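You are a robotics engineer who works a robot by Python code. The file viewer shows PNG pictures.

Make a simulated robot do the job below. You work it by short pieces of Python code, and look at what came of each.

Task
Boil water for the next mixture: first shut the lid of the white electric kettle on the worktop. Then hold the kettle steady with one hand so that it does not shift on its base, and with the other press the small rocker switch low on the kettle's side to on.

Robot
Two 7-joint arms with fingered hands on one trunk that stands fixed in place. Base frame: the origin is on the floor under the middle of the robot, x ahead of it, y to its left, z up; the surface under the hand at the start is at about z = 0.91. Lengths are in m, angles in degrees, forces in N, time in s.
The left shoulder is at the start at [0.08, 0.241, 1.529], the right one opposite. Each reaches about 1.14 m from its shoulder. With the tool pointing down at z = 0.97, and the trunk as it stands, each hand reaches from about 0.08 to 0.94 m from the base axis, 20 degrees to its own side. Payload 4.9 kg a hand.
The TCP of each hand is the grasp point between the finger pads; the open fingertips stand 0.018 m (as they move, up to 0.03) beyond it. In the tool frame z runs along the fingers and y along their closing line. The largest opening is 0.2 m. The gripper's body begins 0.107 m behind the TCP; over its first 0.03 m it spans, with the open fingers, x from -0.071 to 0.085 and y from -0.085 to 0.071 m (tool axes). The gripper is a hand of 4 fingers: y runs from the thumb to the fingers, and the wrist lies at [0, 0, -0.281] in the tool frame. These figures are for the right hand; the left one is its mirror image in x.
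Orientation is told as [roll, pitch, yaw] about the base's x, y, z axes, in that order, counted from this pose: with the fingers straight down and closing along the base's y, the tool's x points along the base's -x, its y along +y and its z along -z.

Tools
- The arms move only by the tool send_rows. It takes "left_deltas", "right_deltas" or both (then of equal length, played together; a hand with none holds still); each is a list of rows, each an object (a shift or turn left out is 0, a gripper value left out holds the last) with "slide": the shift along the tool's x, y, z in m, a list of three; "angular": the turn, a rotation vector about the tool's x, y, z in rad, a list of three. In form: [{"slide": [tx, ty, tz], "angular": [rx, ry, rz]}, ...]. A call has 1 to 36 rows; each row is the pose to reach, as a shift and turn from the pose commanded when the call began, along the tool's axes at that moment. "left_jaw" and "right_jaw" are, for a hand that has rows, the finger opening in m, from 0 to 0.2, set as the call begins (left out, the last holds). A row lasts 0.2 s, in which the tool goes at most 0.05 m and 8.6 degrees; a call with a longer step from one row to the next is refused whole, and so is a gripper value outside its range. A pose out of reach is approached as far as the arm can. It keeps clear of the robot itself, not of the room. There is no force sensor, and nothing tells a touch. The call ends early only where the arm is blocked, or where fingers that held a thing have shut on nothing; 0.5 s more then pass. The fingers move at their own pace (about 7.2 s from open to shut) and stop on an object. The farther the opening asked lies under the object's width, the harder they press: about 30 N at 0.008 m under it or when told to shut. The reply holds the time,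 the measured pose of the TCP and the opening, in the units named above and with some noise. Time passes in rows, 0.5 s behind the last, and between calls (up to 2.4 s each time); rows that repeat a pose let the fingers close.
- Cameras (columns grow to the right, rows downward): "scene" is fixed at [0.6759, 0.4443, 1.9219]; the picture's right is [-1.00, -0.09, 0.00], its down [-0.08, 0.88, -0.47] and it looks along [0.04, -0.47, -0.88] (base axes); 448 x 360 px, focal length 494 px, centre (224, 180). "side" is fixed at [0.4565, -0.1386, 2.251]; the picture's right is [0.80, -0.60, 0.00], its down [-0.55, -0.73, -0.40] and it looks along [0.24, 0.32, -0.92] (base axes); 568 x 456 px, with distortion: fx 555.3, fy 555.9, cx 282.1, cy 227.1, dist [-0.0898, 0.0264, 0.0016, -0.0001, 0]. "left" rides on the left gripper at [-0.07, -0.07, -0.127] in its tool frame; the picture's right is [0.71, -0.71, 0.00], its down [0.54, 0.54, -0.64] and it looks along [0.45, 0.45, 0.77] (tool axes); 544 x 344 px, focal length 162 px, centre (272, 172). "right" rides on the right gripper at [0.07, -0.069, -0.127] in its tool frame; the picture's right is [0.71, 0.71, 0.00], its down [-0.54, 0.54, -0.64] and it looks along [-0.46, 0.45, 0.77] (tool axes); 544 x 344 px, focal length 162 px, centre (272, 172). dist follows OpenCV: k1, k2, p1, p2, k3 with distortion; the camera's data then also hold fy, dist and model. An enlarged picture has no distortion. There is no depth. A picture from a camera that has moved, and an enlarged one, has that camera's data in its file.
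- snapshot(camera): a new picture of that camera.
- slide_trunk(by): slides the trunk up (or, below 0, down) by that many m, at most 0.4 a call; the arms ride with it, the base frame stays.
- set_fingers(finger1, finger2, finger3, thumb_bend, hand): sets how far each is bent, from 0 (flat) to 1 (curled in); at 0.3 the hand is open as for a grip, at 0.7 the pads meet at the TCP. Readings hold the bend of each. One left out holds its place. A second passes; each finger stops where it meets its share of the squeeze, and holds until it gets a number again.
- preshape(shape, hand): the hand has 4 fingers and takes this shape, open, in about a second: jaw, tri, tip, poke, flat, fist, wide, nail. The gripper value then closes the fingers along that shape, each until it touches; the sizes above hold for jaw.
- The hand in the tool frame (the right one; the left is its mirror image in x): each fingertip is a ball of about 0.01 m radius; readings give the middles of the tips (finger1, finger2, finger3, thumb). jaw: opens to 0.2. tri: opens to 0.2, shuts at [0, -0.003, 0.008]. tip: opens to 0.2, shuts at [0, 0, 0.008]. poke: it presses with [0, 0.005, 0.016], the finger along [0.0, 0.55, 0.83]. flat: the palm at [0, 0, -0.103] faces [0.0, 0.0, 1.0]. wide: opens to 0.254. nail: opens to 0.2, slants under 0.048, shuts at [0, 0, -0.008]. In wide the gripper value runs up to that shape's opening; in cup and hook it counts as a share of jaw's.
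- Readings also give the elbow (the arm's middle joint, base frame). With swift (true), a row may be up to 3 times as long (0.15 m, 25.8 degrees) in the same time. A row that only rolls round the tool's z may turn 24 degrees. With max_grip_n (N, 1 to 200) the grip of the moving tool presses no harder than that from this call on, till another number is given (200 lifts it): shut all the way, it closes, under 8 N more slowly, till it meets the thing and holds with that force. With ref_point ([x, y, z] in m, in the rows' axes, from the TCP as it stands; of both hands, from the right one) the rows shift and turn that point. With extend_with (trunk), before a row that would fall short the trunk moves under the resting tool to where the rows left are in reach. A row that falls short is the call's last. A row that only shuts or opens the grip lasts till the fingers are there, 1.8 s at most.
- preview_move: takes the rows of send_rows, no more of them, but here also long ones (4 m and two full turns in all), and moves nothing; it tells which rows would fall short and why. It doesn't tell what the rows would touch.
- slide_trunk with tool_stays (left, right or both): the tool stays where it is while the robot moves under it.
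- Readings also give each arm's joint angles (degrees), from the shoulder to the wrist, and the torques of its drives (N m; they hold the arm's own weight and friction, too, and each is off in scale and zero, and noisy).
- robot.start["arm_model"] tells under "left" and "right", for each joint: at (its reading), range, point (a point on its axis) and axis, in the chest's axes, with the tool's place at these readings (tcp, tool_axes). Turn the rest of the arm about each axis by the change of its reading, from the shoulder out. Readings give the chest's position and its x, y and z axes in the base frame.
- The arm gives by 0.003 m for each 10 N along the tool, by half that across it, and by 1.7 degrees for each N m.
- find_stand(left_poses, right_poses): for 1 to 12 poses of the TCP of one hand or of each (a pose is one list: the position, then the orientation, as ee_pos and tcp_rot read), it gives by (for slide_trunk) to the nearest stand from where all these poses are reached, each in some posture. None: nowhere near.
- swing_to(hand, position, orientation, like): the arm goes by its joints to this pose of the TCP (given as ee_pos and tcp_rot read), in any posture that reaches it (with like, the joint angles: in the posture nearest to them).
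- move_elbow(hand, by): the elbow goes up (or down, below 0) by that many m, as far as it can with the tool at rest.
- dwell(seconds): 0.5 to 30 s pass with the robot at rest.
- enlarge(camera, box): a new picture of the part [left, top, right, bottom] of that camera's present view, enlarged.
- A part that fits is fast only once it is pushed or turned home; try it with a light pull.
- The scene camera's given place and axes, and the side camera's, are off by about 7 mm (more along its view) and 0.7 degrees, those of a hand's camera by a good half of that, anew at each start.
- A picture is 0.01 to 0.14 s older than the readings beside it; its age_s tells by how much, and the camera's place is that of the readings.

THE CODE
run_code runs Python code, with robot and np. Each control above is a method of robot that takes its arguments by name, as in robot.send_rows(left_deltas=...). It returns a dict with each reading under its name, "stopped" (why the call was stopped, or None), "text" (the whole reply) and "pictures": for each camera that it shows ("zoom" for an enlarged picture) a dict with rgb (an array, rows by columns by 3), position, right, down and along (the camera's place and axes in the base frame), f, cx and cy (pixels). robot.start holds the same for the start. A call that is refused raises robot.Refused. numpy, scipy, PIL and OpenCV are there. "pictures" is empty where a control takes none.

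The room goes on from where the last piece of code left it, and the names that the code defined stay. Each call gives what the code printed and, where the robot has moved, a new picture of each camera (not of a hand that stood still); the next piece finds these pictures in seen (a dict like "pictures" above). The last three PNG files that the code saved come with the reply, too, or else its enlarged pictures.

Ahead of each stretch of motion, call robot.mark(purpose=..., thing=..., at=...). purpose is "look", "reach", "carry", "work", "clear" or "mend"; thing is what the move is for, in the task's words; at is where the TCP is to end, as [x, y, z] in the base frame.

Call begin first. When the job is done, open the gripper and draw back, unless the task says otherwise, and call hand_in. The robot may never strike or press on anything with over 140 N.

Request:
begin()

```text
The code runs in /workdir/runs/start0.
time_s: 0.0
left_ee_pos: [0.4862, 0.3326, 1.4279]
left_tcp_rot: [0.0, 0.0, 0.0]
left_grip_width: 0.1998
left_shape: jaw
left_bend: [0.3, 0.3, 0.3, 0.3]
left_fingertips: [[-0.1103, 0.0008, 0.0087], [0.0001, 0.1102, 0.008], [0.1102, 0.0, 0.0074], [-0.0004, -0.1096, 0.0079]]
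left_joint angles: [-52.5, 108.7, 72.4, 128.7, 64.8, 91.3, -169.4]
left_joint torques: [0.13, 22.14, -12.38, -5.26, 0.08, 0.09, 0.02]
left_elbow: [0.3701, -0.0687, 1.6882]
right_ee_pos: [0.5833, -0.078, 1.3503]
right_tcp_rot: [0.0, 0.1, 0.1]
right_grip_width: 0.2001
right_shape: jaw
right_bend: [0.3, 0.3, 0.3, 0.3]
right_fingertips: [[0.1095, -0.0002, 0.0076], [0.0001, 0.1092, 0.0084], [-0.1084, 0.0, 0.0079], [0.0002, -0.1102, 0.0082]]
right_joint angles: [-69.5, 82.6, 70.5, 115.1, 88.7, 110.7, 45.4]
right_joint torques: [0.0, 26.29, -12.35, 3.58, 0.09, -0.32, 0.02]
right_elbow: [0.2721, 0.1629, 1.486]
trunk travel left (down, up): [-0.546, 0.294]
chest position: [0.0058, 0.0019, 1.5281]
chest axes: [[1.0, 0.0004, -0.004], [-0.0004, 1.0, -0.0008], [0.004, 0.0008, 1.0]]
at 0 s; pictures: scene, right, left, side
```

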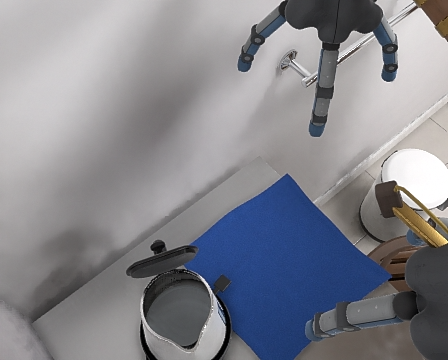

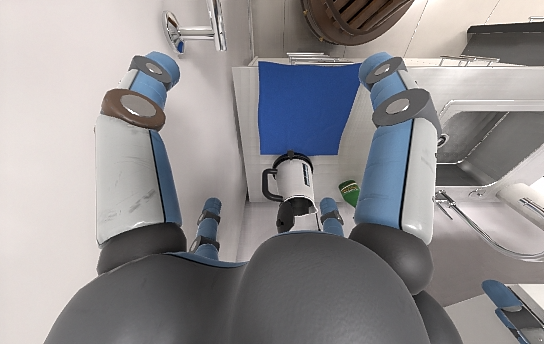

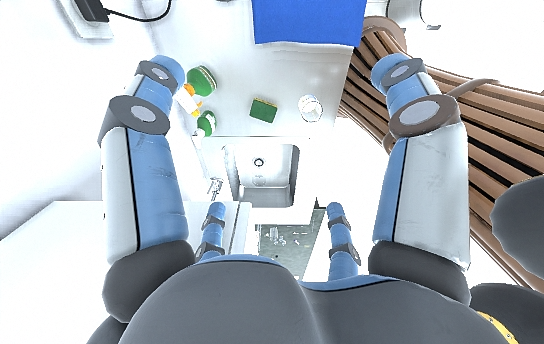

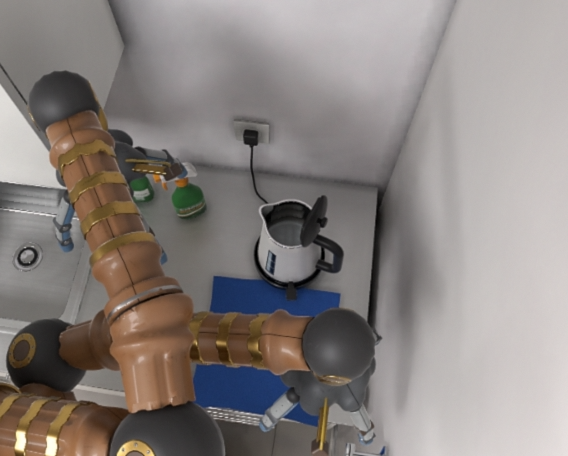

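```python
from PIL import Image
S=robot.start
print(S.keys())
for k,p in S['pictures'].items():
    print(k,{a:(np.round(b,4).tolist() if a!='rgb' and not isinstance(b,str) else (b if a!='rgb' else b.shape)) for a,b in p.items()})
print(S['arm_model'])
z1=robot.enlarge(camera='side',box=[230,170,370,310])
z2=robot.enlarge(camera='scene',box=[110,220,250,360])
z3=robot.enlarge(camera='right',box=[240,140,340,240])
for z in (z1,z2,z3):
    p=z['pictures']['zoom']
    print({a:(np.round(b,4).tolist() if a!='rgb' and not isinstance(b,str) else (b if a!='rgb' else b.shape)) for a,b in p.items()})
```

```text
dict_keys(['stopped', 'text', 'time_s', 'left_ee_pos', 'left_tcp_rot', 'left_grip_width', 'left_shape', 'left_bend', 'left_fingertips', 'left_joint angles', 'left_joint torques', 'left_elbow', 'right_ee_pos', 'right_tcp_rot', 'right_grip_width', 'right_shape', 'right_bend', 'right_fingertips', 'right_joint angles', 'right_joint torques', 'right_elbow', 'trunk travel left (down, up)', 'chest position', 'chest axes', 'pictures', 'arm_model'])
scene {'position': [0.6759, 0.4443, 1.9219], 'right': [-0.996, -0.0897, 0.0], 'down': [-0.079, 0.8768, -0.4744], 'along': [0.0426, -0.4725, -0.8803], 'f': 494.5, 'cx': 224.0, 'cy': 180.0, 'age_s': 0.057, 'rgb': (360, 448, 3)}
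right {'position': [0.5132, -0.1454, 1.4746], 'right': [-0.7084, 0.7058, 0.0012], 'down': [0.542, 0.5429, 0.6415], 'along': [0.4521, 0.4551, -0.7671], 'f': 161.7, 'cx': 272.0, 'cy': 172.0, 'age_s': 0.019, 'rgb': (344, 544, 3)}
left {'position': [0.555, 0.2628, 1.5557], 'right': [-0.7069, -0.7073, 0.0013], 'down': [-0.5416, 0.5425, 0.6422], 'along': [-0.455, 0.4532, -0.7666], 'f': 161.7, 'cx': 272.0, 'cy': 172.0, 'age_s': 0.04, 'rgb': (344, 544, 3)}
side {'position': [0.4565, -0.1386, 2.251], 'right': [0.7977, -0.603, 0.0], 'down': [-0.5532, -0.7319, -0.3979], 'along': [0.24, 0.3174, -0.9174], 'f': 555.3, 'cx': 282.1, 'cy': 227.1, 'fy': 555.9, 'dist': [-0.0898, 0.0264, 0.0016, -0.0001, 0.0], 'model': 'radial', 'age_s': 0.094, 'rgb': (456, 568, 3)}
{'left': {'at': [-52.47, 108.71, 72.45, 128.66, 64.76, 91.27, -169.39], 'range': [[-107.0, 107.0], [-66.0, 124.0], [-147.0, 147.0], [2.0, 147.0], [-164.0, 164.0], [-115.0, 115.0], [-172.0, 172.0]], 'point': [[0.0735, 0.2396, 0.1109], [0.0739, 0.2397, 0.0006], [0.1512, 0.1389, 0.0439], [0.3602, -0.0691, 0.1568], [0.4211, 0.0534, 0.1779], [0.4727, 0.3292, 0.1847], [0.4732, 0.3293, 0.1147]], 'axis': [[-0.004, -0.0008, 1.0], [-0.793, -0.6092, -0.0036], [-0.5757, 0.7514, -0.3225], [-0.4291, 0.0581, 0.9014], [-0.1839, -0.9826, -0.0242], [-0.9829, 0.1841, -0.0067], [-0.007, -0.0008, 1.0]], 'slides': [False, False, False, False, False, False, False], 'tcp': [0.4747, 0.3294, -0.096], 'tool_axes': [[-1.0, 0.0, -0.007], [0.0, 1.0, 0.0008], [0.007, 0.0008, -1.0]]}, 'right': {'at': [-69.45, 82.59, 70.48, 115.06, 88.68, 110.68, 45.4], 'range': [[-107.0, 107.0], [-66.0, 124.0], [-147.0, 147.0], [2.0, 147.0], [-164.0, 164.0], [-115.0, 115.0], [-172.0, 172.0]], 'point': [[0.0735, -0.2423, 0.1106], [0.0739, -0.2422, 0.0002], [0.1207, -0.1176, -0.0168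], [0.2669, 0.1611, -0.0426], [0.3835, 0.104, 0.0056], [0.57, -0.0803, 0.1058], [0.5704, -0.0802, 0.0358]], 'axis': [[0.004, 0.0008, -1.0], [0.9364, -0.351, 0.0034], [0.3486, 0.9287, -0.1269], [0.2739, -0.2304, -0.9337], [0.6643, -0.6567, 0.3569], [0.7015, 0.7126, 0.0054], [0.0067, 0.0009, -1.0]], 'slides': [False, False, False, False, False, False, False], 'tcp': [0.5719, -0.08, -0.1749], 'tool_axes': [[-1.0, -0.0009, -0.0067], [-0.0009, 1.0, 0.0009], [0.0067, 0.0009, -1.0]]}}
{'position': [0.4565, -0.1386, 2.251], 'right': [0.7977, -0.603, 0.0], 'down': [-0.5532, -0.7319, -0.3979], 'along': [0.24, 0.3174, -0.9174], 'f': 1793.1, 'cx': 225.7, 'cy': 184.8, 'age_s': 0.094, 'rgb': (453, 568, 3)}
{'position': [0.6759, 0.4443, 1.9219], 'right': [-0.996, -0.0897, 0.0], 'down': [-0.079, 0.8768, -0.4744], 'along': [0.0426, -0.4725, -0.8803], 'f': 1271.7, 'cx': 337.1, 'cy': -102.9, 'age_s': 0.057, 'rgb': (360, 448, 3)}
{'position': [0.5132, -0.1454, 1.4746], 'right': [-0.7084, 0.7058, 0.0012], 'down': [0.542, 0.5429, 0.6415], 'along': [0.4521, 0.4551, -0.7671], 'f': 556.1, 'cx': 210.1, 'cy': 110.1, 'age_s': 0.019, 'rgb': (344, 544, 3)}
at 0 s; pictures: 002_zoom.png, 003_zoom.png, 004_zoom.png
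```

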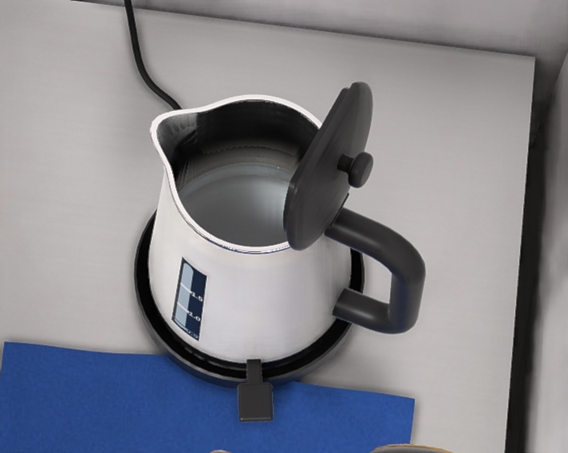

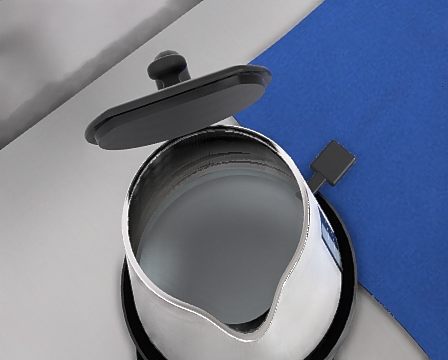

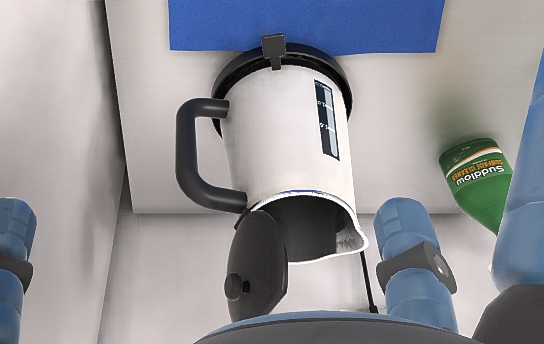

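```python
import cv2
from scipy.spatial.transform import Rotation as Rot
from PIL import Image, ImageDraw
def ray(p,u,v):
    if 'dist' in p:
        K=np.array([[p['f'],0,p['cx']],[0,p['fy'],p['cy']],[0,0,1]])
        x,y=cv2.undistortPoints(np.array([[[u,v]]],float),K,np.array(p['dist']))[0,0]
    else:
        x=(u-p['cx'])/p['f'];y=(v-p['cy'])/p['f']
    d=x*np.array(p['right'])+y*np.array(p['down'])+np.array(p['along'])
    return np.array(p['position']),d/np.linalg.norm(d)
def proj(p,P):
    d=np.atleast_2d(P)-np.array(p['position'])
    x=d@np.array(p['right']);y=d@np.array(p['down']);z=d@np.array(p['along'])
    x=x/z;y=y/z
    if 'dist' in p:
        k1,k2,p1,p2,k3=p['dist'];r=x*x+y*y
        f=1+k1*r+k2*r*r
        x,y=x*f+2*p1*x*y+p2*(r+2*x*x),y*f+p1*(r+2*y*y)+2*p2*x*y
        return np.c_[p['cx']+p['f']*x,p['cy']+p['fy']*y]
    return np.c_[p['cx']+p['f']*x,p['cy']+p['f']*y]
def tri(obs):
    A=np.zeros((3,3));b=np.zeros(3);rs=[]
    for p,u,v in obs:
        o,d=ray(p,u,v);M=np.eye(3)-np.outer(d,d);A+=M;b+=M@o;rs.append((o,M))
    X=np.linalg.solve(A,b)
    return X,[round(float(np.linalg.norm(M@(X-o))),4) for o,M in rs]
def onz(p,u,v,z):
    o,d=ray(p,u,v);return o+d*(z-o[2])/d[2]
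def zoom(cam,box): return robot.enlarge(camera=cam,box=box)['pictures']['zoom']
def show(p,name,s=2,pts=None,grid=50):
    im=Image.fromarray(np.asarray(p['rgb']).astype(np.uint8));im=im.resize((im.width*s,im.height*s),Image.BICUBIC)
    d=ImageDraw.Draw(im)
    if grid:
        for x in range(0,p['rgb'].shape[1],grid):
            d.line([(x*s,0),(x*s,8)],fill='red');d.text((x*s+2,8),str(x),fill='red')
            for y in range(0,p['rgb'].shape[0],grid): d.point((x*s,y*s),fill='red');d.ellipse([x*s-1,y*s-1,x*s+1,y*s+1],fill='red')
        for y in range(0,p['rgb'].shape[0],grid):
            d.line([(0,y*s),(8,y*s)],fill='red');d.text((10,y*s),str(y),fill='red')
    if pts is not None:
        for u,v in proj(p,pts): 
            u=(u+.5)*s;v=(v+.5)*s
            d.ellipse([u-1.5,v-1.5,u+1.5,v+1.5],fill='lime')
    im.save(name)
A=zoom('side',[245,190,355,305]);B=zoom('scene',[120,232,245,360]);C=zoom('right',[255,145,330,240])
show(A,'a.png');show(B,'b.png');show(C,'c.png')
```

```text
at 0 s; pictures: a.png, b.png, c.png
```

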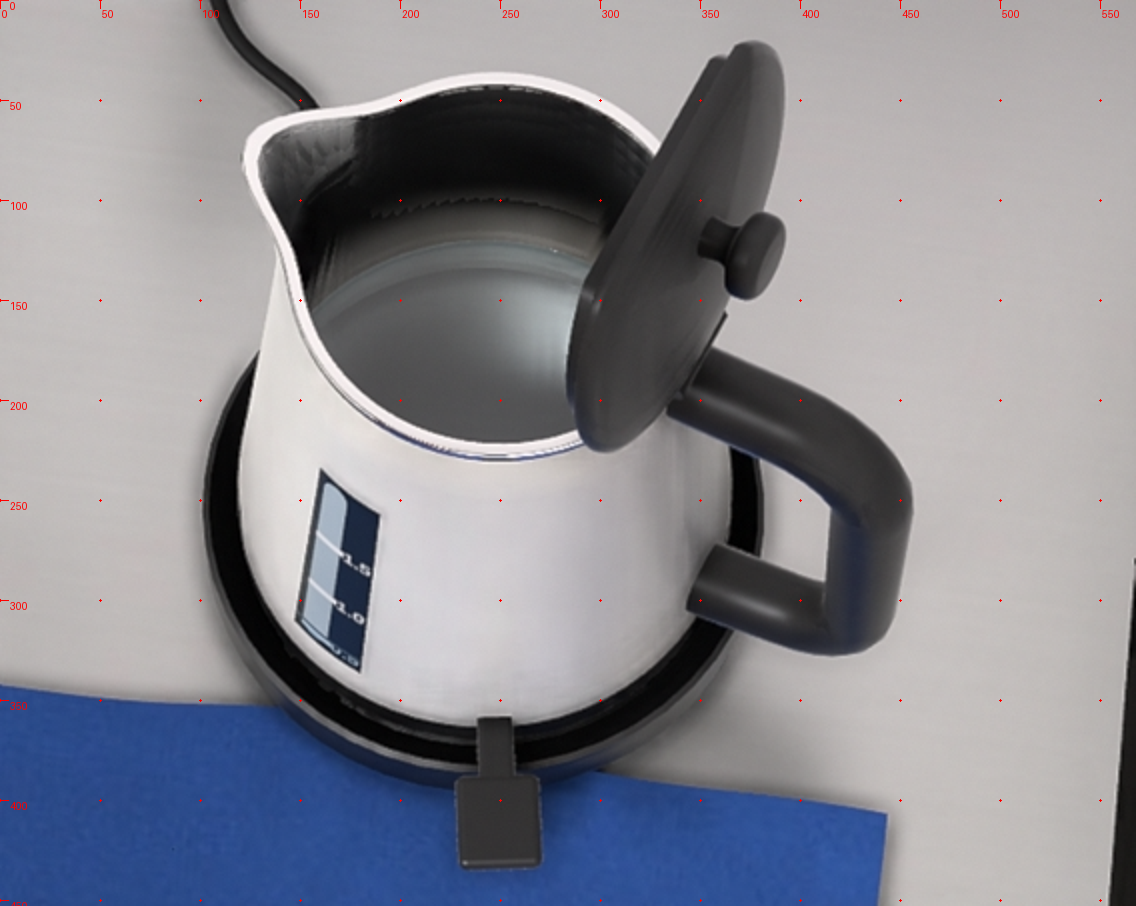

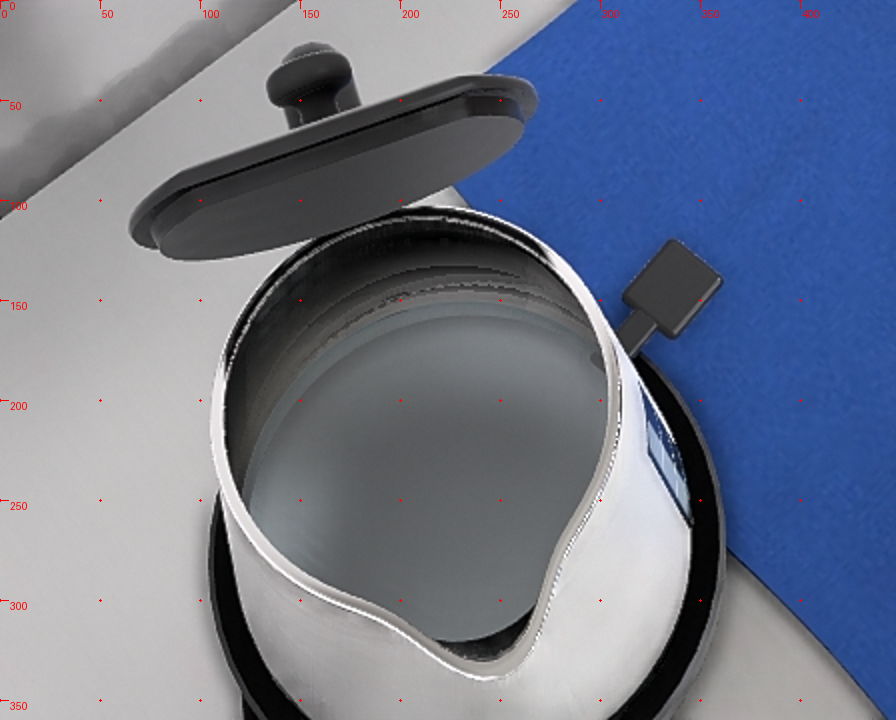

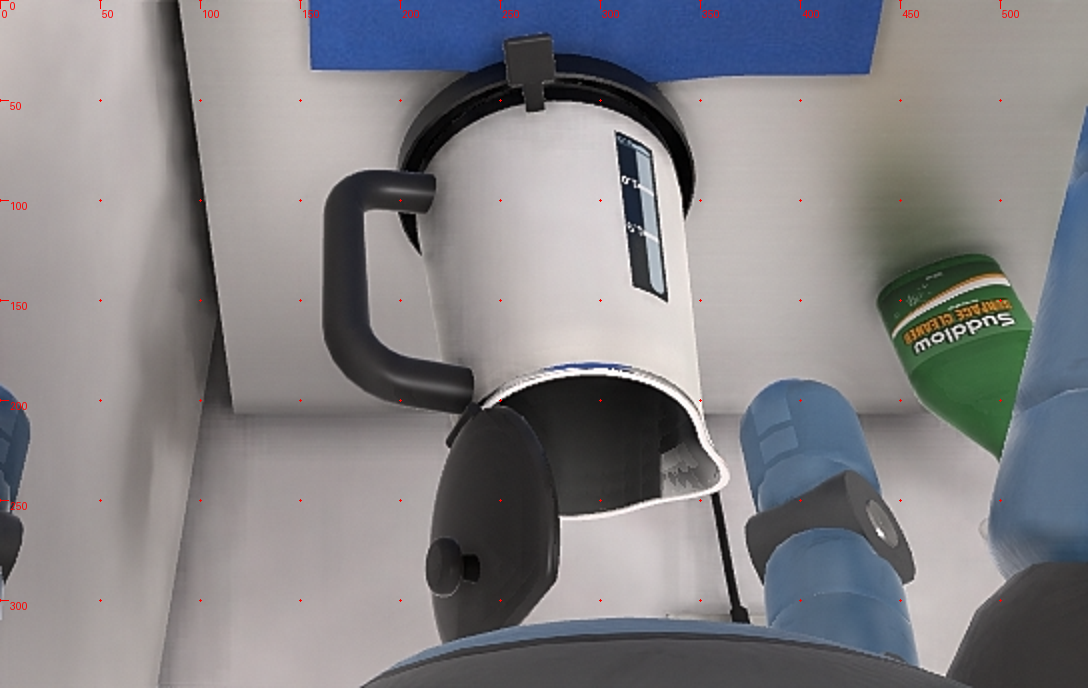

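```python
def h(p,u,v): return (p,u/2-.5,v/2-.5)
F={
'paddle':[h(A,499,820),h(B,672,287),h(C,529,61)],
'pad_c1':[h(A,460,863),h(B,722,280),h(C,552,37)],
'pad_c2':[h(A,541,861),h(B,672,238),h(C,504,40)],
'pad_c3':[h(A,456,779),h(B,673,337),h(C,554,80)],
'pad_c4':[h(A,539,777),h(B,622,296),h(C,507,84)],
'stem':[h(A,495,718),h(C,535,110)],
'spout':[h(A,250,140),h(B,490,675),h(C,727,483)],
'knob':[h(A,757,256),h(B,309,78),h(C,444,567)],
'g1':[h(A,321,469),h(C,668,302),h(B,648,456)],
'g2':[h(A,380,514),h(C,633,287),h(B,641,385)],
'g3':[h(A,295,622),h(C,651,152),h(B,692,525)],
'g4':[h(A,361,672),h(C,615,131)],
'cloth':[h(A,887,814),h(C,311,69)],
'hinge_near':[h(A,672,408),h(C,477,405)],
'hinge_far':[h(A,725,315),h(C,448,443)],
'hlow':[h(A,703,575),h(C,436,193)],
}
for k,o in F.items():
    X,e=tri(o);print(k,X.round(4),e)
P0=S['pictures']
print('corner',tri([(P0['side'],377.5,187),(P0['scene'],32,323),h(C,233,413)]))
print('cloth fr',onz(P0['scene'],288,174,.91),onz(P0['right'],259,62,.91))
print('top fr',onz(P0['scene'],261,157,.91),onz(P0['right'],232,67,.91))
print('bottle',onz(P0['side'],190,207,.93),onz(P0['left'],203,80,.93))
D=zoom('side',[90,100,270,240]);show(D,'a.png')
E=zoom('left',[140,0,400,160]);show(E,'b.png')
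show(P0['side'],'c.png')
```

```text
paddle [0.7077 0.1553 0.9438] [0.0031, 0.002, 0.0027]
pad_c1 [0.6895 0.1516 0.9447] [0.003, 0.0016, 0.0022]
pad_c2 [0.7096 0.1369 0.9423] [0.0038, 0.0023, 0.0028]
pad_c3 [0.7054 0.1736 0.9447] [0.003, 0.0018, 0.0027]
pad_c4 [0.7262 0.1593 0.942 ] [0.0031, 0.0028, 0.003]
stem [0.7318 0.1883 0.9301] [0.001, 0.001]
spout [0.7411 0.3209 1.1152] [0.0025, 0.0014, 0.0015]
knob [0.8061 0.18   1.1967] [0.0028, 0.0027, 0.002]
g1 [0.7073 0.2439 1.0639] [0.0026, 0.0024, 0.0027]
g2 [0.7121 0.2223 1.0651] [0.0026, 0.0027, 0.0033]
g3 [0.6933 0.2413 0.9581] [0.0031, 0.0028, 0.0024]
g4 [0.7041 0.2225 0.944 ] [0.0006, 0.0006]
cloth [0.8205 0.0946 0.894 ] [0.0017, 0.0017]
hinge_near [0.7874 0.1846 1.116 ] [0.0005, 0.0005]
hinge_far [0.8181 0.1982 1.1135] [0.001, 0.001]
hlow [0.809  0.184  0.9428] [0.001, 0.001]
corner (array([1.08651937, 0.26072336, 0.90349459]), [0.0052, 0.0036, 0.0035])
cloth fr [ 0.57714789 -0.12815318  0.91      ] [ 0.57903526 -0.13177889  0.91      ]
top fr [ 0.64259267 -0.16879666  0.91      ] [ 0.64452693 -0.17974815  0.91      ]
bottle [0.64292229 0.51131829 0.93      ] [0.64051866 0.50940233 0.93      ]
at 0 s; pictures: a.png, b.png, c.png
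```

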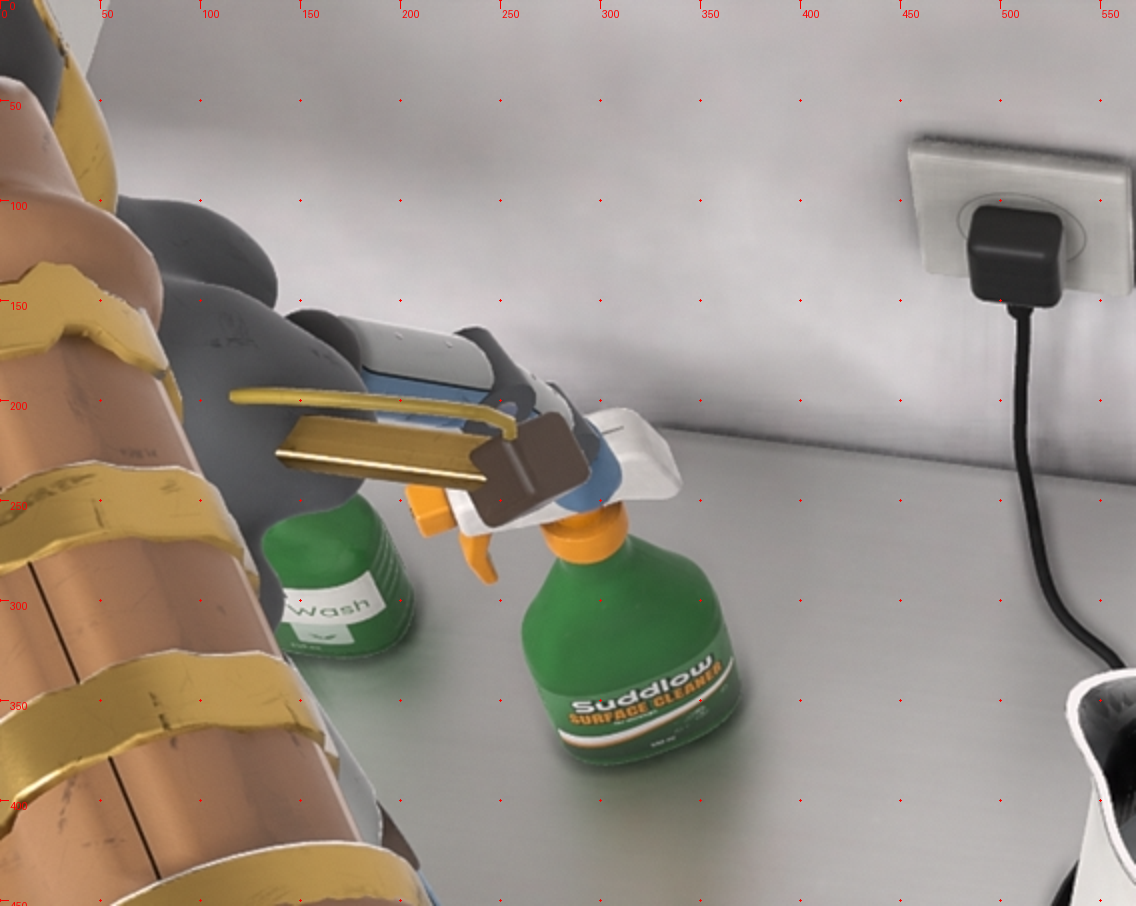

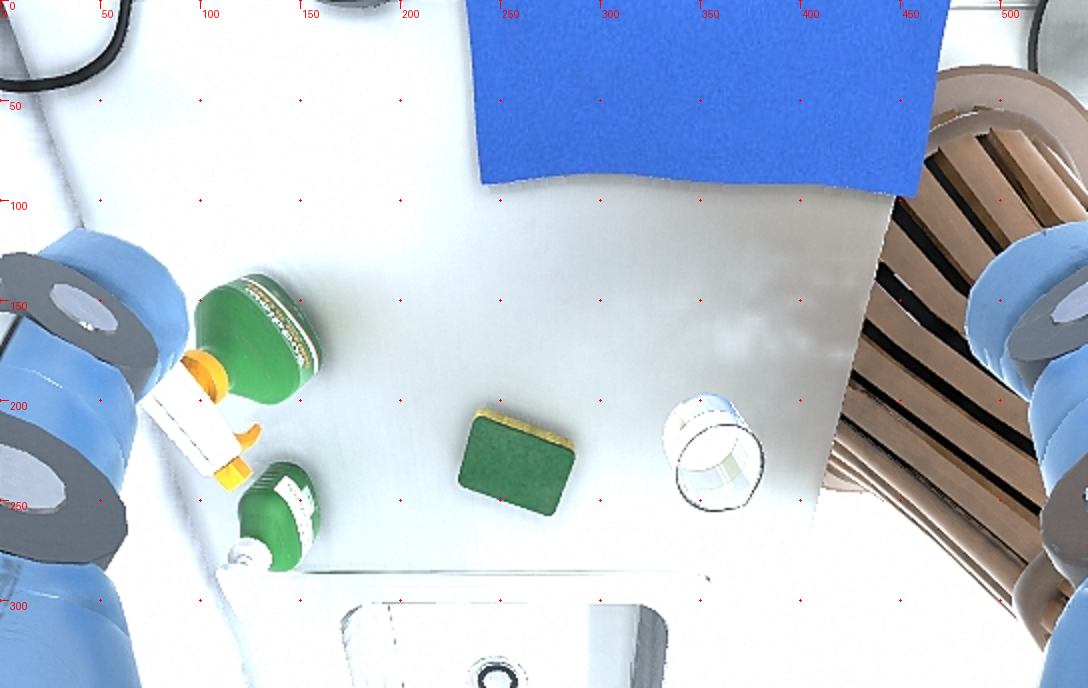

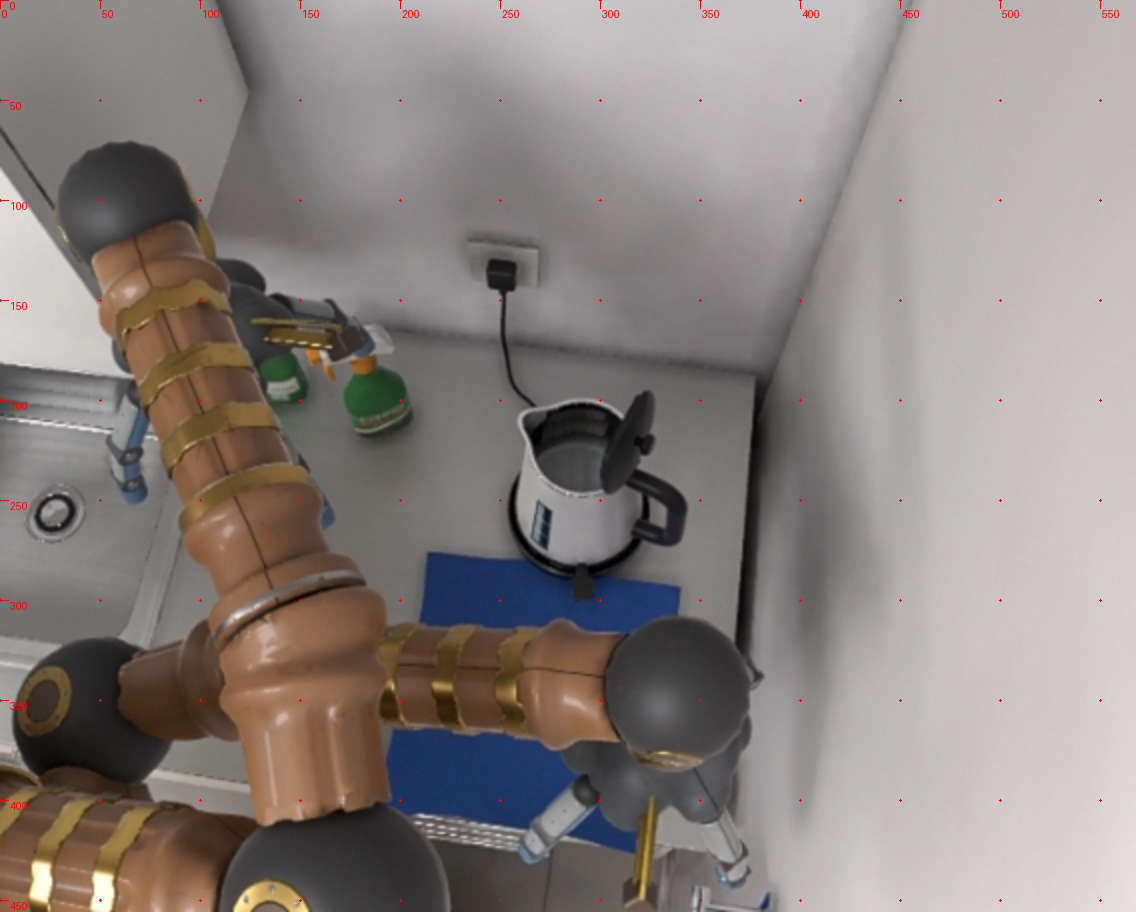

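```python
R0=np.diag([-1.,1,-1])
def rpy2R(r): return Rot.from_euler('xyz',r,degrees=True).as_matrix()@R0
def R2rpy(R): return Rot.from_matrix(R@R0.T).as_euler('xyz',degrees=True)
def pose(s,hd): return np.array(s[hd+'_ee_pos']),rpy2R(s[hd+'_tcp_rot'])
def tips(s,hd):
    p,R=pose(s,hd);return p+np.array(s[hd+'_fingertips'])@R.T
T=np.r_[tips(S,'left'),tips(S,'right')]
print(T.round(4));print(proj(P0['scene'],T).round(1));print(proj(P0['side'],T).round(1))
G=zoom('scene',[225,0,415,150]);show(G,'a.png',pts=T)
H=zoom('scene',[295,240,448,360]);show(H,'b.png',pts=T)
I=zoom('side',[250,350,390,456]);show(I,'c.png',pts=T)
```

```text
[[ 0.5965  0.3334  1.4192]
 [ 0.4861  0.4428  1.4199]
 [ 0.376   0.3326  1.4205]
 [ 0.4866  0.223   1.42  ]
 [ 0.4738 -0.0784  1.3429]
 [ 0.583   0.0312  1.3419]
 [ 0.6917 -0.0778  1.3422]
 [ 0.5833 -0.1882  1.3421]]
[[313.6 328.4]
 [439.3 466.6]
 [541.1 348.1]
 [415.4 234.2]
 [388.1  69.2]
 [315.3 123.8]
 [244.3  59.9]
 [315.5  12.9]]
[[181.1 173.4]
 [ 94.  163.2]
 [ 68.1 245.8]
 [160.8 258. ]
 [267.6 425. ]
 [281.2 328.3]
 [373.8 340.8]
 [366.7 439.1]]
at 0 s; pictures: a.png, b.png, c.png
```

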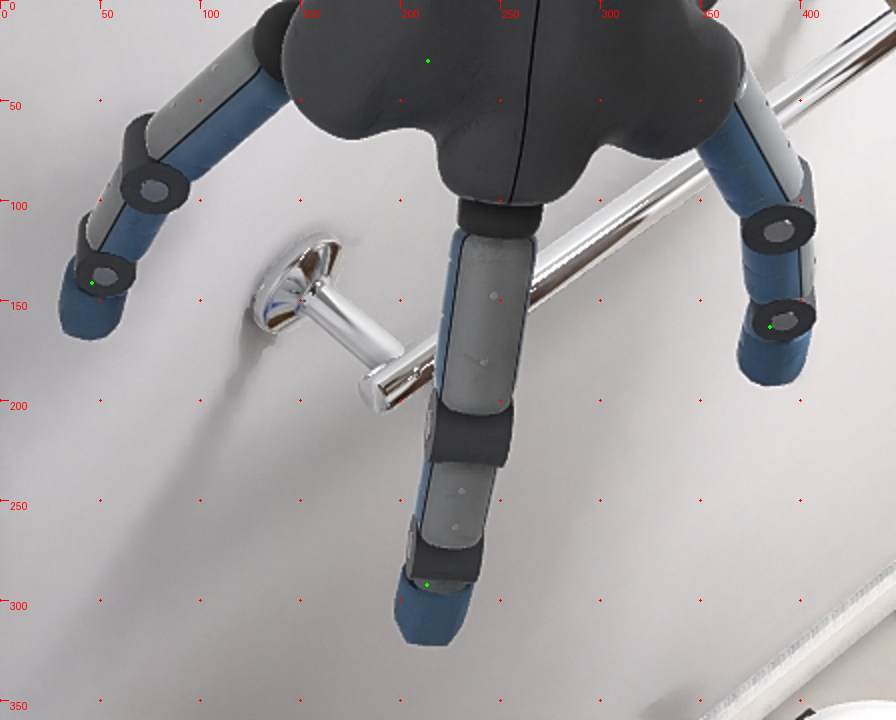

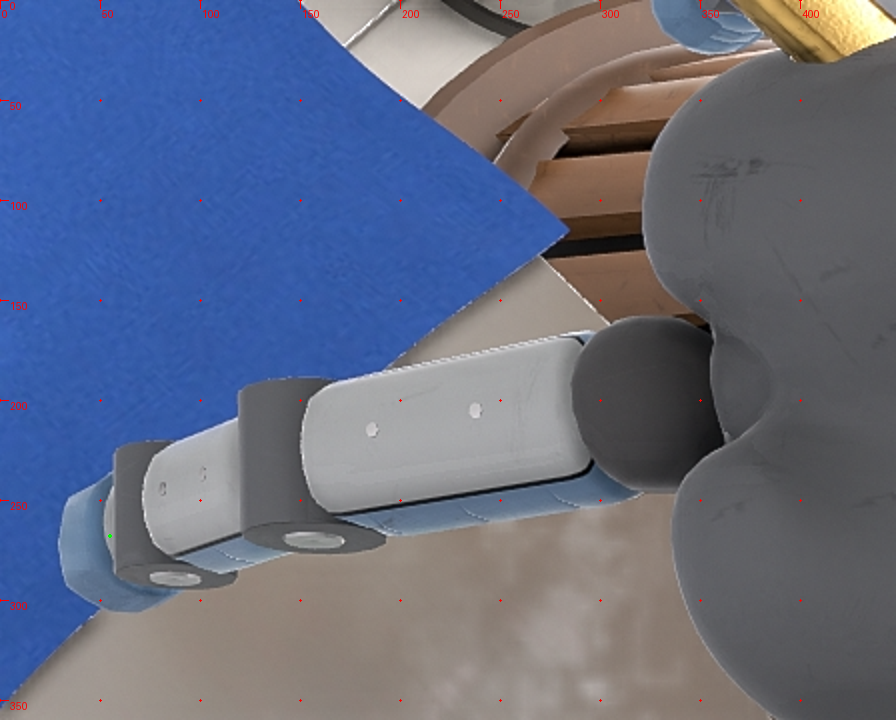

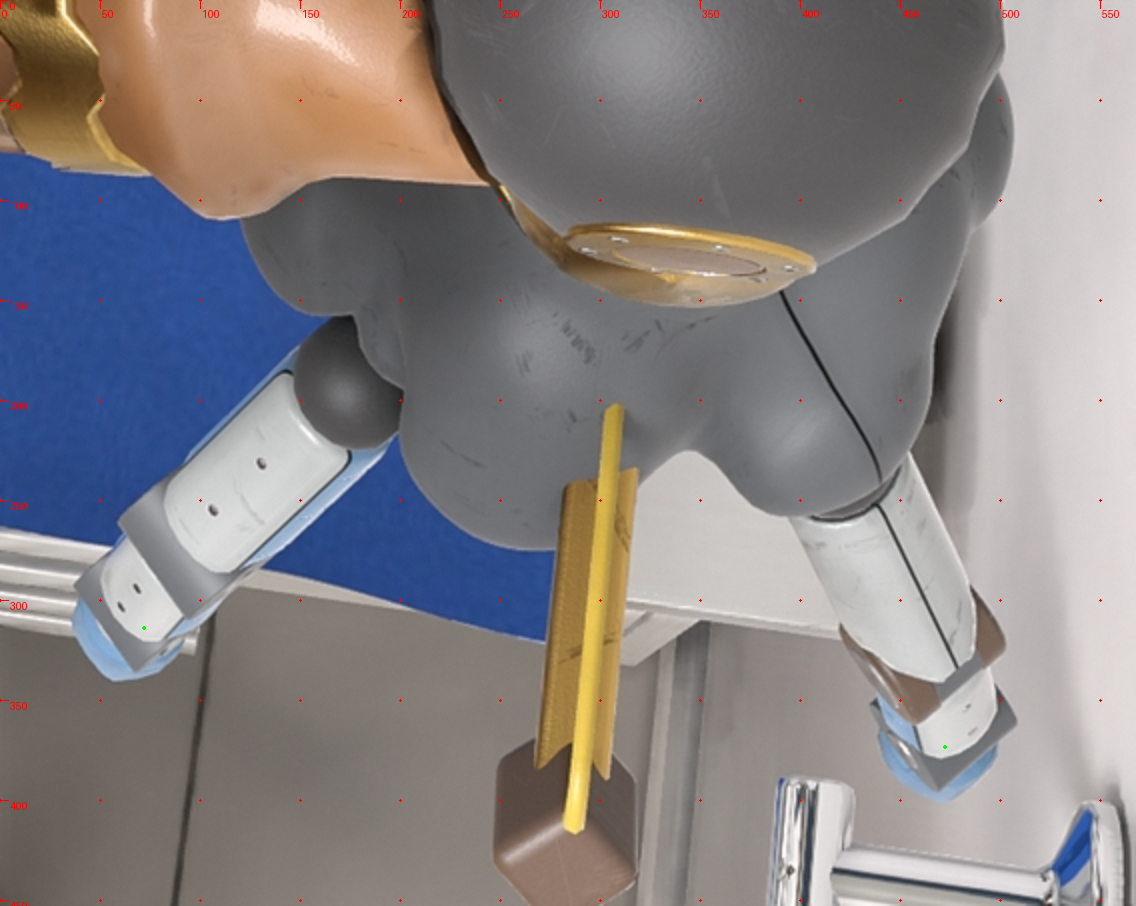

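```python
J=zoom('side',[0,20,250,300]);show(J,'a.png',pts=T)
show(P0['right'],'b.png',pts=T)
show(P0['left'],'c.png',pts=T)
```

```text
at 0 s; pictures: a.png, b.png, c.png
```

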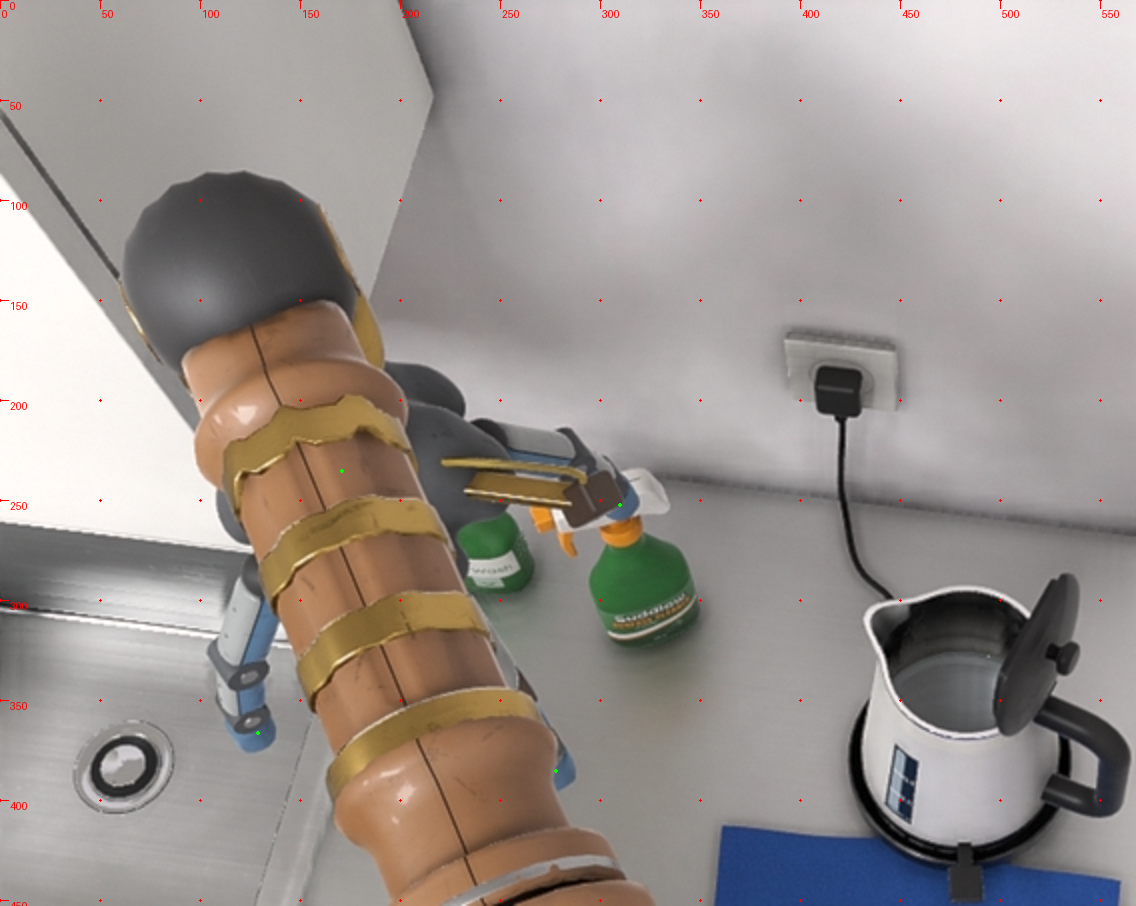

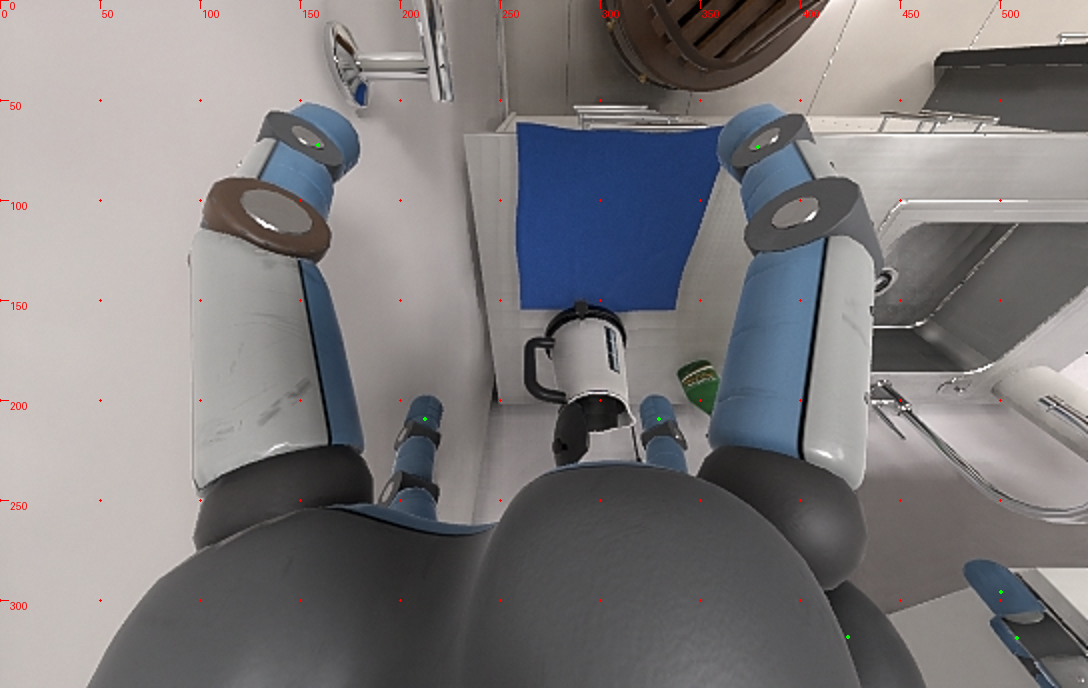

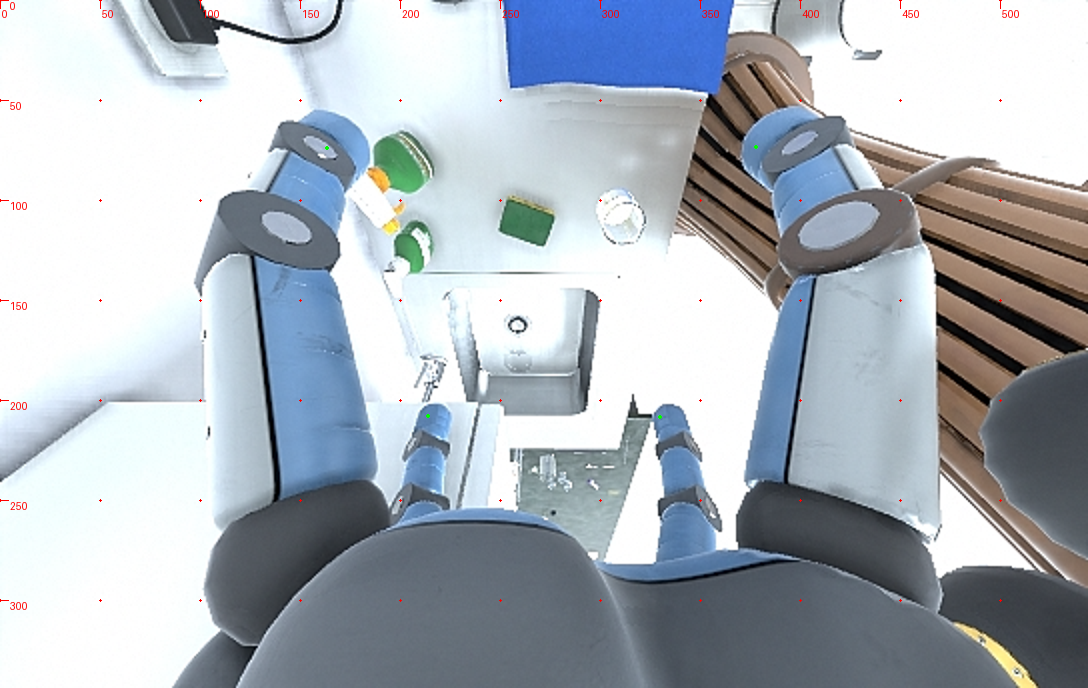

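```python
from scipy.optimize import least_squares
for p,n in [(A,'side'),(D,'side'),(I,'side'),(J,'side'),(B,'scene'),(G,'scene'),(H,'scene'),(C,'right'),(E,'left')]: p['cam']=n
for n in P0: P0[n]['cam']=n
cams=['scene','side','right','left']
CAL={n:np.zeros(6) for n in cams}
def fix(p,cal=None):
    c=(cal or CAL)[p['cam']]
    M=np.array([p['right'],p['down'],p['along']]).T
    q=dict(p);q['position']=np.array(p['position'])+M@c[:3]
    M2=M@Rot.from_rotvec(c[3:]).as_matrix()
    q['right'],q['down'],q['along']=M2.T
    return q
known=[(T[6],h(G,91,306)),(T[5],h(G,432,608)),(T[4],h(G,773,352)),(T[0],h(H,130,541)),
(T[4],h(I,127,625)),(T[7],h(I,938,740)),(T[2],h(J,254,732)),(T[3],h(J,555,769)),(T[0],h(D,578,470)),
(T[6],h(P0['right'],425,413)),(T[5],h(P0['right'],657,413)),(T[7],h(P0['right'],320,140)),(T[4],h(P0['right'],757,140)),(T[0],h(P0['right'],988,582)),
(T[1],h(P0['left'],433,420)),(T[2],h(P0['left'],670,421)),(T[0],h(P0['left'],331,146)),(T[3],h(P0['left'],781,146))]
FF={k:F[k] for k in ['paddle','pad_c1','pad_c2','pad_c3','pad_c4','stem','spout','knob','g1','g2','g3','g4','cloth']}
FF['corner']=[h(P0['side'],755,375),(P0['scene'],32,323),h(C,233,413)]
FF['cloth2']=[h(J,723,826),h(C,869,73),h(E,482,184)]
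FF['cloth3']=[h(H,570,231),h(E,917,197)]
FF['cloth4']=[(P0['scene'],288,173.5),h(P0['right'],517,123),h(I,548,643)][:2]
FF['drain']=[h(J,123,766),h(E,496,679),h(P0['right'],884,281)]
keys=list(FF)
X0=np.array([tri(FF[k])[0] for k in keys])
def res(x):
    cal={n:x[6*i:6*i+6] for i,n in enumerate(cams)};r=[]
    for n in cams:
        s=1 if n in('scene','side') else .55
        r+=list(cal[n][:3]/(np.array([.004,.004,.007])*s))+list(cal[n][3:]/(np.radians(.5)*s))
    for X,(p,u,v) in known:
        q=fix(p,cal);d=np.linalg.norm(X-q['position'])
        r+=list((proj(q,X)[0]-[u,v])/p['f']*d/(.0015 if d>.4 else .003))
    for k,X in zip(keys,x[24:].reshape(-1,3)):
        for p,u,v in FF[k]:
            r+=list((proj(fix(p,cal),X)[0]-[u,v])/max(.8,p['f']*(.002 if k in('spout','knob') else .0007)))
    return np.array(r)
sol=least_squares(res,np.r_[np.zeros(24),X0.ravel()],loss='soft_l1',x_scale=.01)
for i,n in enumerate(cams):
    CAL[n]=sol.x[6*i:6*i+6];print(n,CAL[n][:3].round(4),np.degrees(CAL[n][3:]).round(2))
print(np.round(res(sol.x),1))
PT=dict(zip(keys,sol.x[24:].reshape(-1,3)))
for k in PT: print(k,PT[k].round(4))
def ftri(o): return tri([(fix(p),u,v) for p,u,v in o])
for k in ['hinge_near','hinge_far','hlow']: print(k,ftri(F[k]))
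```

```text
scene [-0.0057 -0.0021 -0.0062] [0.27 0.21 0.05]
side [-0.0016 -0.0019  0.0008] [-0.2   0.19 -0.04]
right [-0.0001  0.0034 -0.001 ] [-0.07  0.05  0.36]
left [-0.0035 -0.001   0.0024] [ 0.16 -0.42 -0.28]
[-1.400e+00 -5.000e-01 -9.000e-01  5.000e-01  4.000e-01  1.000e-01
 -4.000e-01 -5.000e-01  1.000e-01 -4.000e-01  4.000e-01 -1.000e-01
 -1.000e-01  1.600e+00 -3.000e-01 -3.000e-01  2.000e-01  1.300e+00
 -1.600e+00 -5.000e-01  6.000e-01  6.000e-01 -1.500e+00 -1.000e+00
  1.900e+00  0.000e+00  1.000e-01 -6.000e-01 -6.000e-01 -5.000e-01
 -4.000e-01  1.300e+00  1.200e+00 -4.000e-01 -2.000e-01  2.000e-01
  0.000e+00 -6.000e-01 -8.000e-01  0.000e+00 -5.000e-01  8.000e-01
  3.000e-01  1.000e-01  3.000e-01 -3.000e-01 -3.000e-01 -3.000e-01
 -3.000e-01 -4.000e-01 -1.412e+02  4.820e+01  2.000e-01 -3.000e-01
 -3.000e-01 -1.000e-01  9.000e-01  3.000e-01 -1.100e+00  2.000e-01
  3.000e-01  1.000e-01  3.000e-01  2.000e-01 -2.000e-01  2.000e-01
  1.000e-01  0.000e+00  9.000e-01  4.000e-01 -1.100e+00  4.000e-01
 -1.000e-01  1.100e+00  2.000e-01  4.000e-01 -6.000e-01  8.000e-01
  8.000e-01 -4.000e-01  5.000e-01  1.000e-01  0.000e+00 -1.000e-01
 -1.000e-01  2.000e-01 -5.000e-01 -2.000e-01  5.000e-01 -1.000e-01
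 -1.000e-01  0.000e+00 -0.000e+00  0.000e+00  3.000e-01 -3.000e-01
  1.500e+00  4.000e-01 -5.000e-01  2.000e-01  2.000e-01  3.000e-01
  0.000e+00  2.000e-01  0.000e+00  1.000e-01 -1.000e-01 -3.000e-01
  1.000e+00 -6.000e-01 -6.000e-01 -4.000e-01 -5.000e-01 -4.000e-01
  1.400e+00 -8.000e-01 -1.600e+00 -7.000e-01  4.000e-01 -3.000e-01
  8.000e-01 -4.000e-01 -2.000e-01 -1.000e-01 -1.000e-01  0.000e+00
 -1.000e-01  0.000e+00 -6.000e-01 -1.000e-01 -5.000e-01  0.000e+00
  8.000e-01  1.300e+00 -0.000e+00  3.000e-01  2.000e-01  3.000e-01
 -2.000e-01 -4.000e-01  7.000e-01 -6.000e-01 -5.000e-01 -1.000e+00
 -0.000e+00  0.000e+00  0.000e+00  0.000e+00  1.000e-01  0.000e+00
 -1.000e-01  0.000e+00  1.000e-01  4.000e-01  1.000e-01  2.100e+00
 -3.000e+00  7.000e-01]
paddle [0.7079 0.1519 0.9533]
pad_c1 [0.6898 0.1482 0.9544]
pad_c2 [0.7096 0.1336 0.952 ]
pad_c3 [0.7058 0.1702 0.9542]
pad_c4 [0.7262 0.156  0.9514]
stem [0.7269 0.1791 0.9524]
spout [0.7417 0.3172 1.1219]
knob [0.8068 0.1769 1.202 ]
g1 [0.7079 0.2405 1.0712]
g2 [0.7127 0.2191 1.0723]
g3 [0.6938 0.2375 0.9671]
g4 [0.7    0.2126 0.9659]
cloth [0.8144 0.0887 0.9138]
corner [1.085  0.2561 0.9103]
cloth2 [0.5878 0.3167 0.9184]
cloth3 [0.3506 0.0923 0.9081]
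cloth4 [ 0.5788 -0.1322  0.9203]
drain [0.1972 0.7551 0.7437]
hinge_near (array([0.78386377, 0.17832302, 1.12779982]), [0.0003, 0.0003])
hinge_far (array([0.81436255, 0.19193367, 1.12481734]), [0.0001, 0.0001])
hlow (array([0.80342295, 0.17612516, 0.96158657]), [0.0024, 0.0024])
at 0 s; pictures: none, as the robot has not moved
```

```python
np.set_printoptions(suppress=True,precision=4,linewidth=150)
known[13]=(T[3],known[13][1])
sol=least_squares(res,sol.x,loss='soft_l1',x_scale=.01)
for i,n in enumerate(cams):
    CAL[n]=sol.x[6*i:6*i+6];print(n,CAL[n][:3].round(4),np.degrees(CAL[n][3:]).round(2))
print(np.abs(res(sol.x)).max(),res(sol.x)[50:52])
PT=dict(zip(keys,sol.x[24:].reshape(-1,3)))
for k in PT: print(k,PT[k].round(4))
for k in ['hinge_near','hinge_far','hlow']: print(k,ftri(F[k]))
def fitcirc(obs,x0):
    def r(x): return [np.linalg.norm(onz(fix(p),u,v,x[2])[:2]-x[:2])-x[3] for p,u,v in obs]
    s=least_squares(r,x0);return s.x,np.abs(s.fun).max()
rim=[h(A,500,78),h(A,600,103),h(A,650,148),h(A,500,447),h(A,400,420),h(A,330,352),h(A,560,440),
 h(B,217,420),h(B,240,330),h(B,300,252),h(B,420,211),h(B,520,240),h(B,590,315),h(B,614,410),h(B,245,518),h(B,300,577),
 h(C,590,372),h(C,520,386),h(C,660,390),h(C,690,413),h(C,580,517),h(C,620,511)]
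print('rim',fitcirc(rim,[.775,.25,1.12,.06]))
base=[h(A,203,510),h(A,222,410),h(A,762,510),h(B,209,570),h(B,723,540),h(B,690,425),h(C,400,170),h(C,692,190),h(A,400,745),h(A,600,740),h(C,620,80),h(C,480,86),h(B,265,715)]
print('base',fitcirc(base,[.775,.25,.93,.09]))
ea=np.array([1,1,0])/2**.5;eb=np.array([-1,1,0])/2**.5
def ab(X): return np.array([X@ea,X@eb,X[2]])
def onplane(o,n,c):
    p,u,v=o;o,d=ray(fix(p),u,v);return o+d*(c-o@n)/(d@n)
print('corner',ab(PT['corner']),'front',ab(onz(fix(P0['scene']),261,157,.91)), 'back',ab(onz(fix(D),330,213,.91)))
print('cab back bottom',ab(ftri([h(J,433,95),h(P0['left'],108,402)])[0]),ftri([h(J,433,95),h(P0['left'],108,402)])[1])
print('cab front bottom',ab(ftri([h(P0['right'],1040,569),h(P0['left'],502,405)])[0]),ftri([h(P0['right'],1040,569),h(P0['left'],502,405)])[1])
print('spray nozzle',ftri([h(D,425,510),h(E,234,473)]),'neck',ftri([h(D,585,535),h(E,205,375)]))
print('rail end',ftri([h(G,380,390),h(I,815,782),h(P0['right'],441,100)]),'rail plate',ab(ftri([h(G,298,283),h(I,1100,890),h(P0['right'],345,65)])[0]))
print('glass',onz(fix(E),350,216,.91),'sponge',onz(fix(E),258,230,.93))
```

```text
scene [-0.0052 -0.0009 -0.005 ] [ 0.36  0.23 -0.1 ]
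side [-0.0004 -0.0028  0.0015] [-0.25  0.09 -0.13]
right [ 0.0005  0.0019 -0.0026] [-0.31  0.12 -0.07]
left [-0.0037 -0.0012  0.0027] [ 0.09 -0.35 -0.24]
3.6638214904493793 [1.0389 0.1915]
paddle [0.7066 0.1519 0.9552]
pad_c1 [0.6886 0.1481 0.9562]
pad_c2 [0.7084 0.1336 0.9539]
pad_c3 [0.7044 0.1701 0.956 ]
pad_c4 [0.7248 0.156  0.9534]
stem [0.7253 0.1789 0.9548]
spout [0.7391 0.317  1.1236]
knob [0.8048 0.1778 1.2036]
g1 [0.7063 0.2404 1.0726]
g2 [0.7111 0.2191 1.0738]
g3 [0.6922 0.2373 0.9688]
g4 [0.6985 0.2125 0.9676]
cloth [0.812  0.0882 0.9193]
corner [1.0808 0.2569 0.9163]
cloth2 [0.5864 0.3168 0.9183]
cloth3 [0.356  0.0975 0.9278]
cloth4 [ 0.5789 -0.1325  0.9221]
drain [0.1934 0.7585 0.7366]
hinge_near (array([0.7819, 0.1785, 1.1298]), [0.0008, 0.0008])
hinge_far (array([0.8122, 0.1921, 1.1273]), [0.0004, 0.0004])
hlow (array([0.8013, 0.1758, 0.9653]), [0.0025, 0.0025])
rim (array([0.7736, 0.2437, 1.1242, 0.0566]), np.float64(0.0015428322626613103))
base (array([0.7704, 0.2441, 0.9335, 0.0891]), np.float64(0.003606867396424074))
corner [ 0.9459 -0.5826  0.9163] front [ 0.3283 -0.5813  0.91  ] back [ 0.9486 -0.0747  0.91  ]
cab back bottom [0.9506 0.0045 1.3771] [0.0006, 0.0006]
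cab front bottom [0.6176 0.0034 1.3812] [0.0014, 0.0014]
spray nozzle (array([0.5951, 0.5352, 1.0989]), [0.0001, 0.0001]) neck (array([0.6444, 0.513 , 1.0571]), [0.0003, 0.0003])
rail end (array([ 0.5776, -0.187 ,  1.1823]), [0.0004, 0.0008, 0.0004]) rail plate [ 0.26   -0.6056  1.1787]
glass [0.3273 0.3108 0.91  ] sponge [0.4326 0.4425 0.93  ]
at 0 s; pictures: none, as the robot has not moved
```

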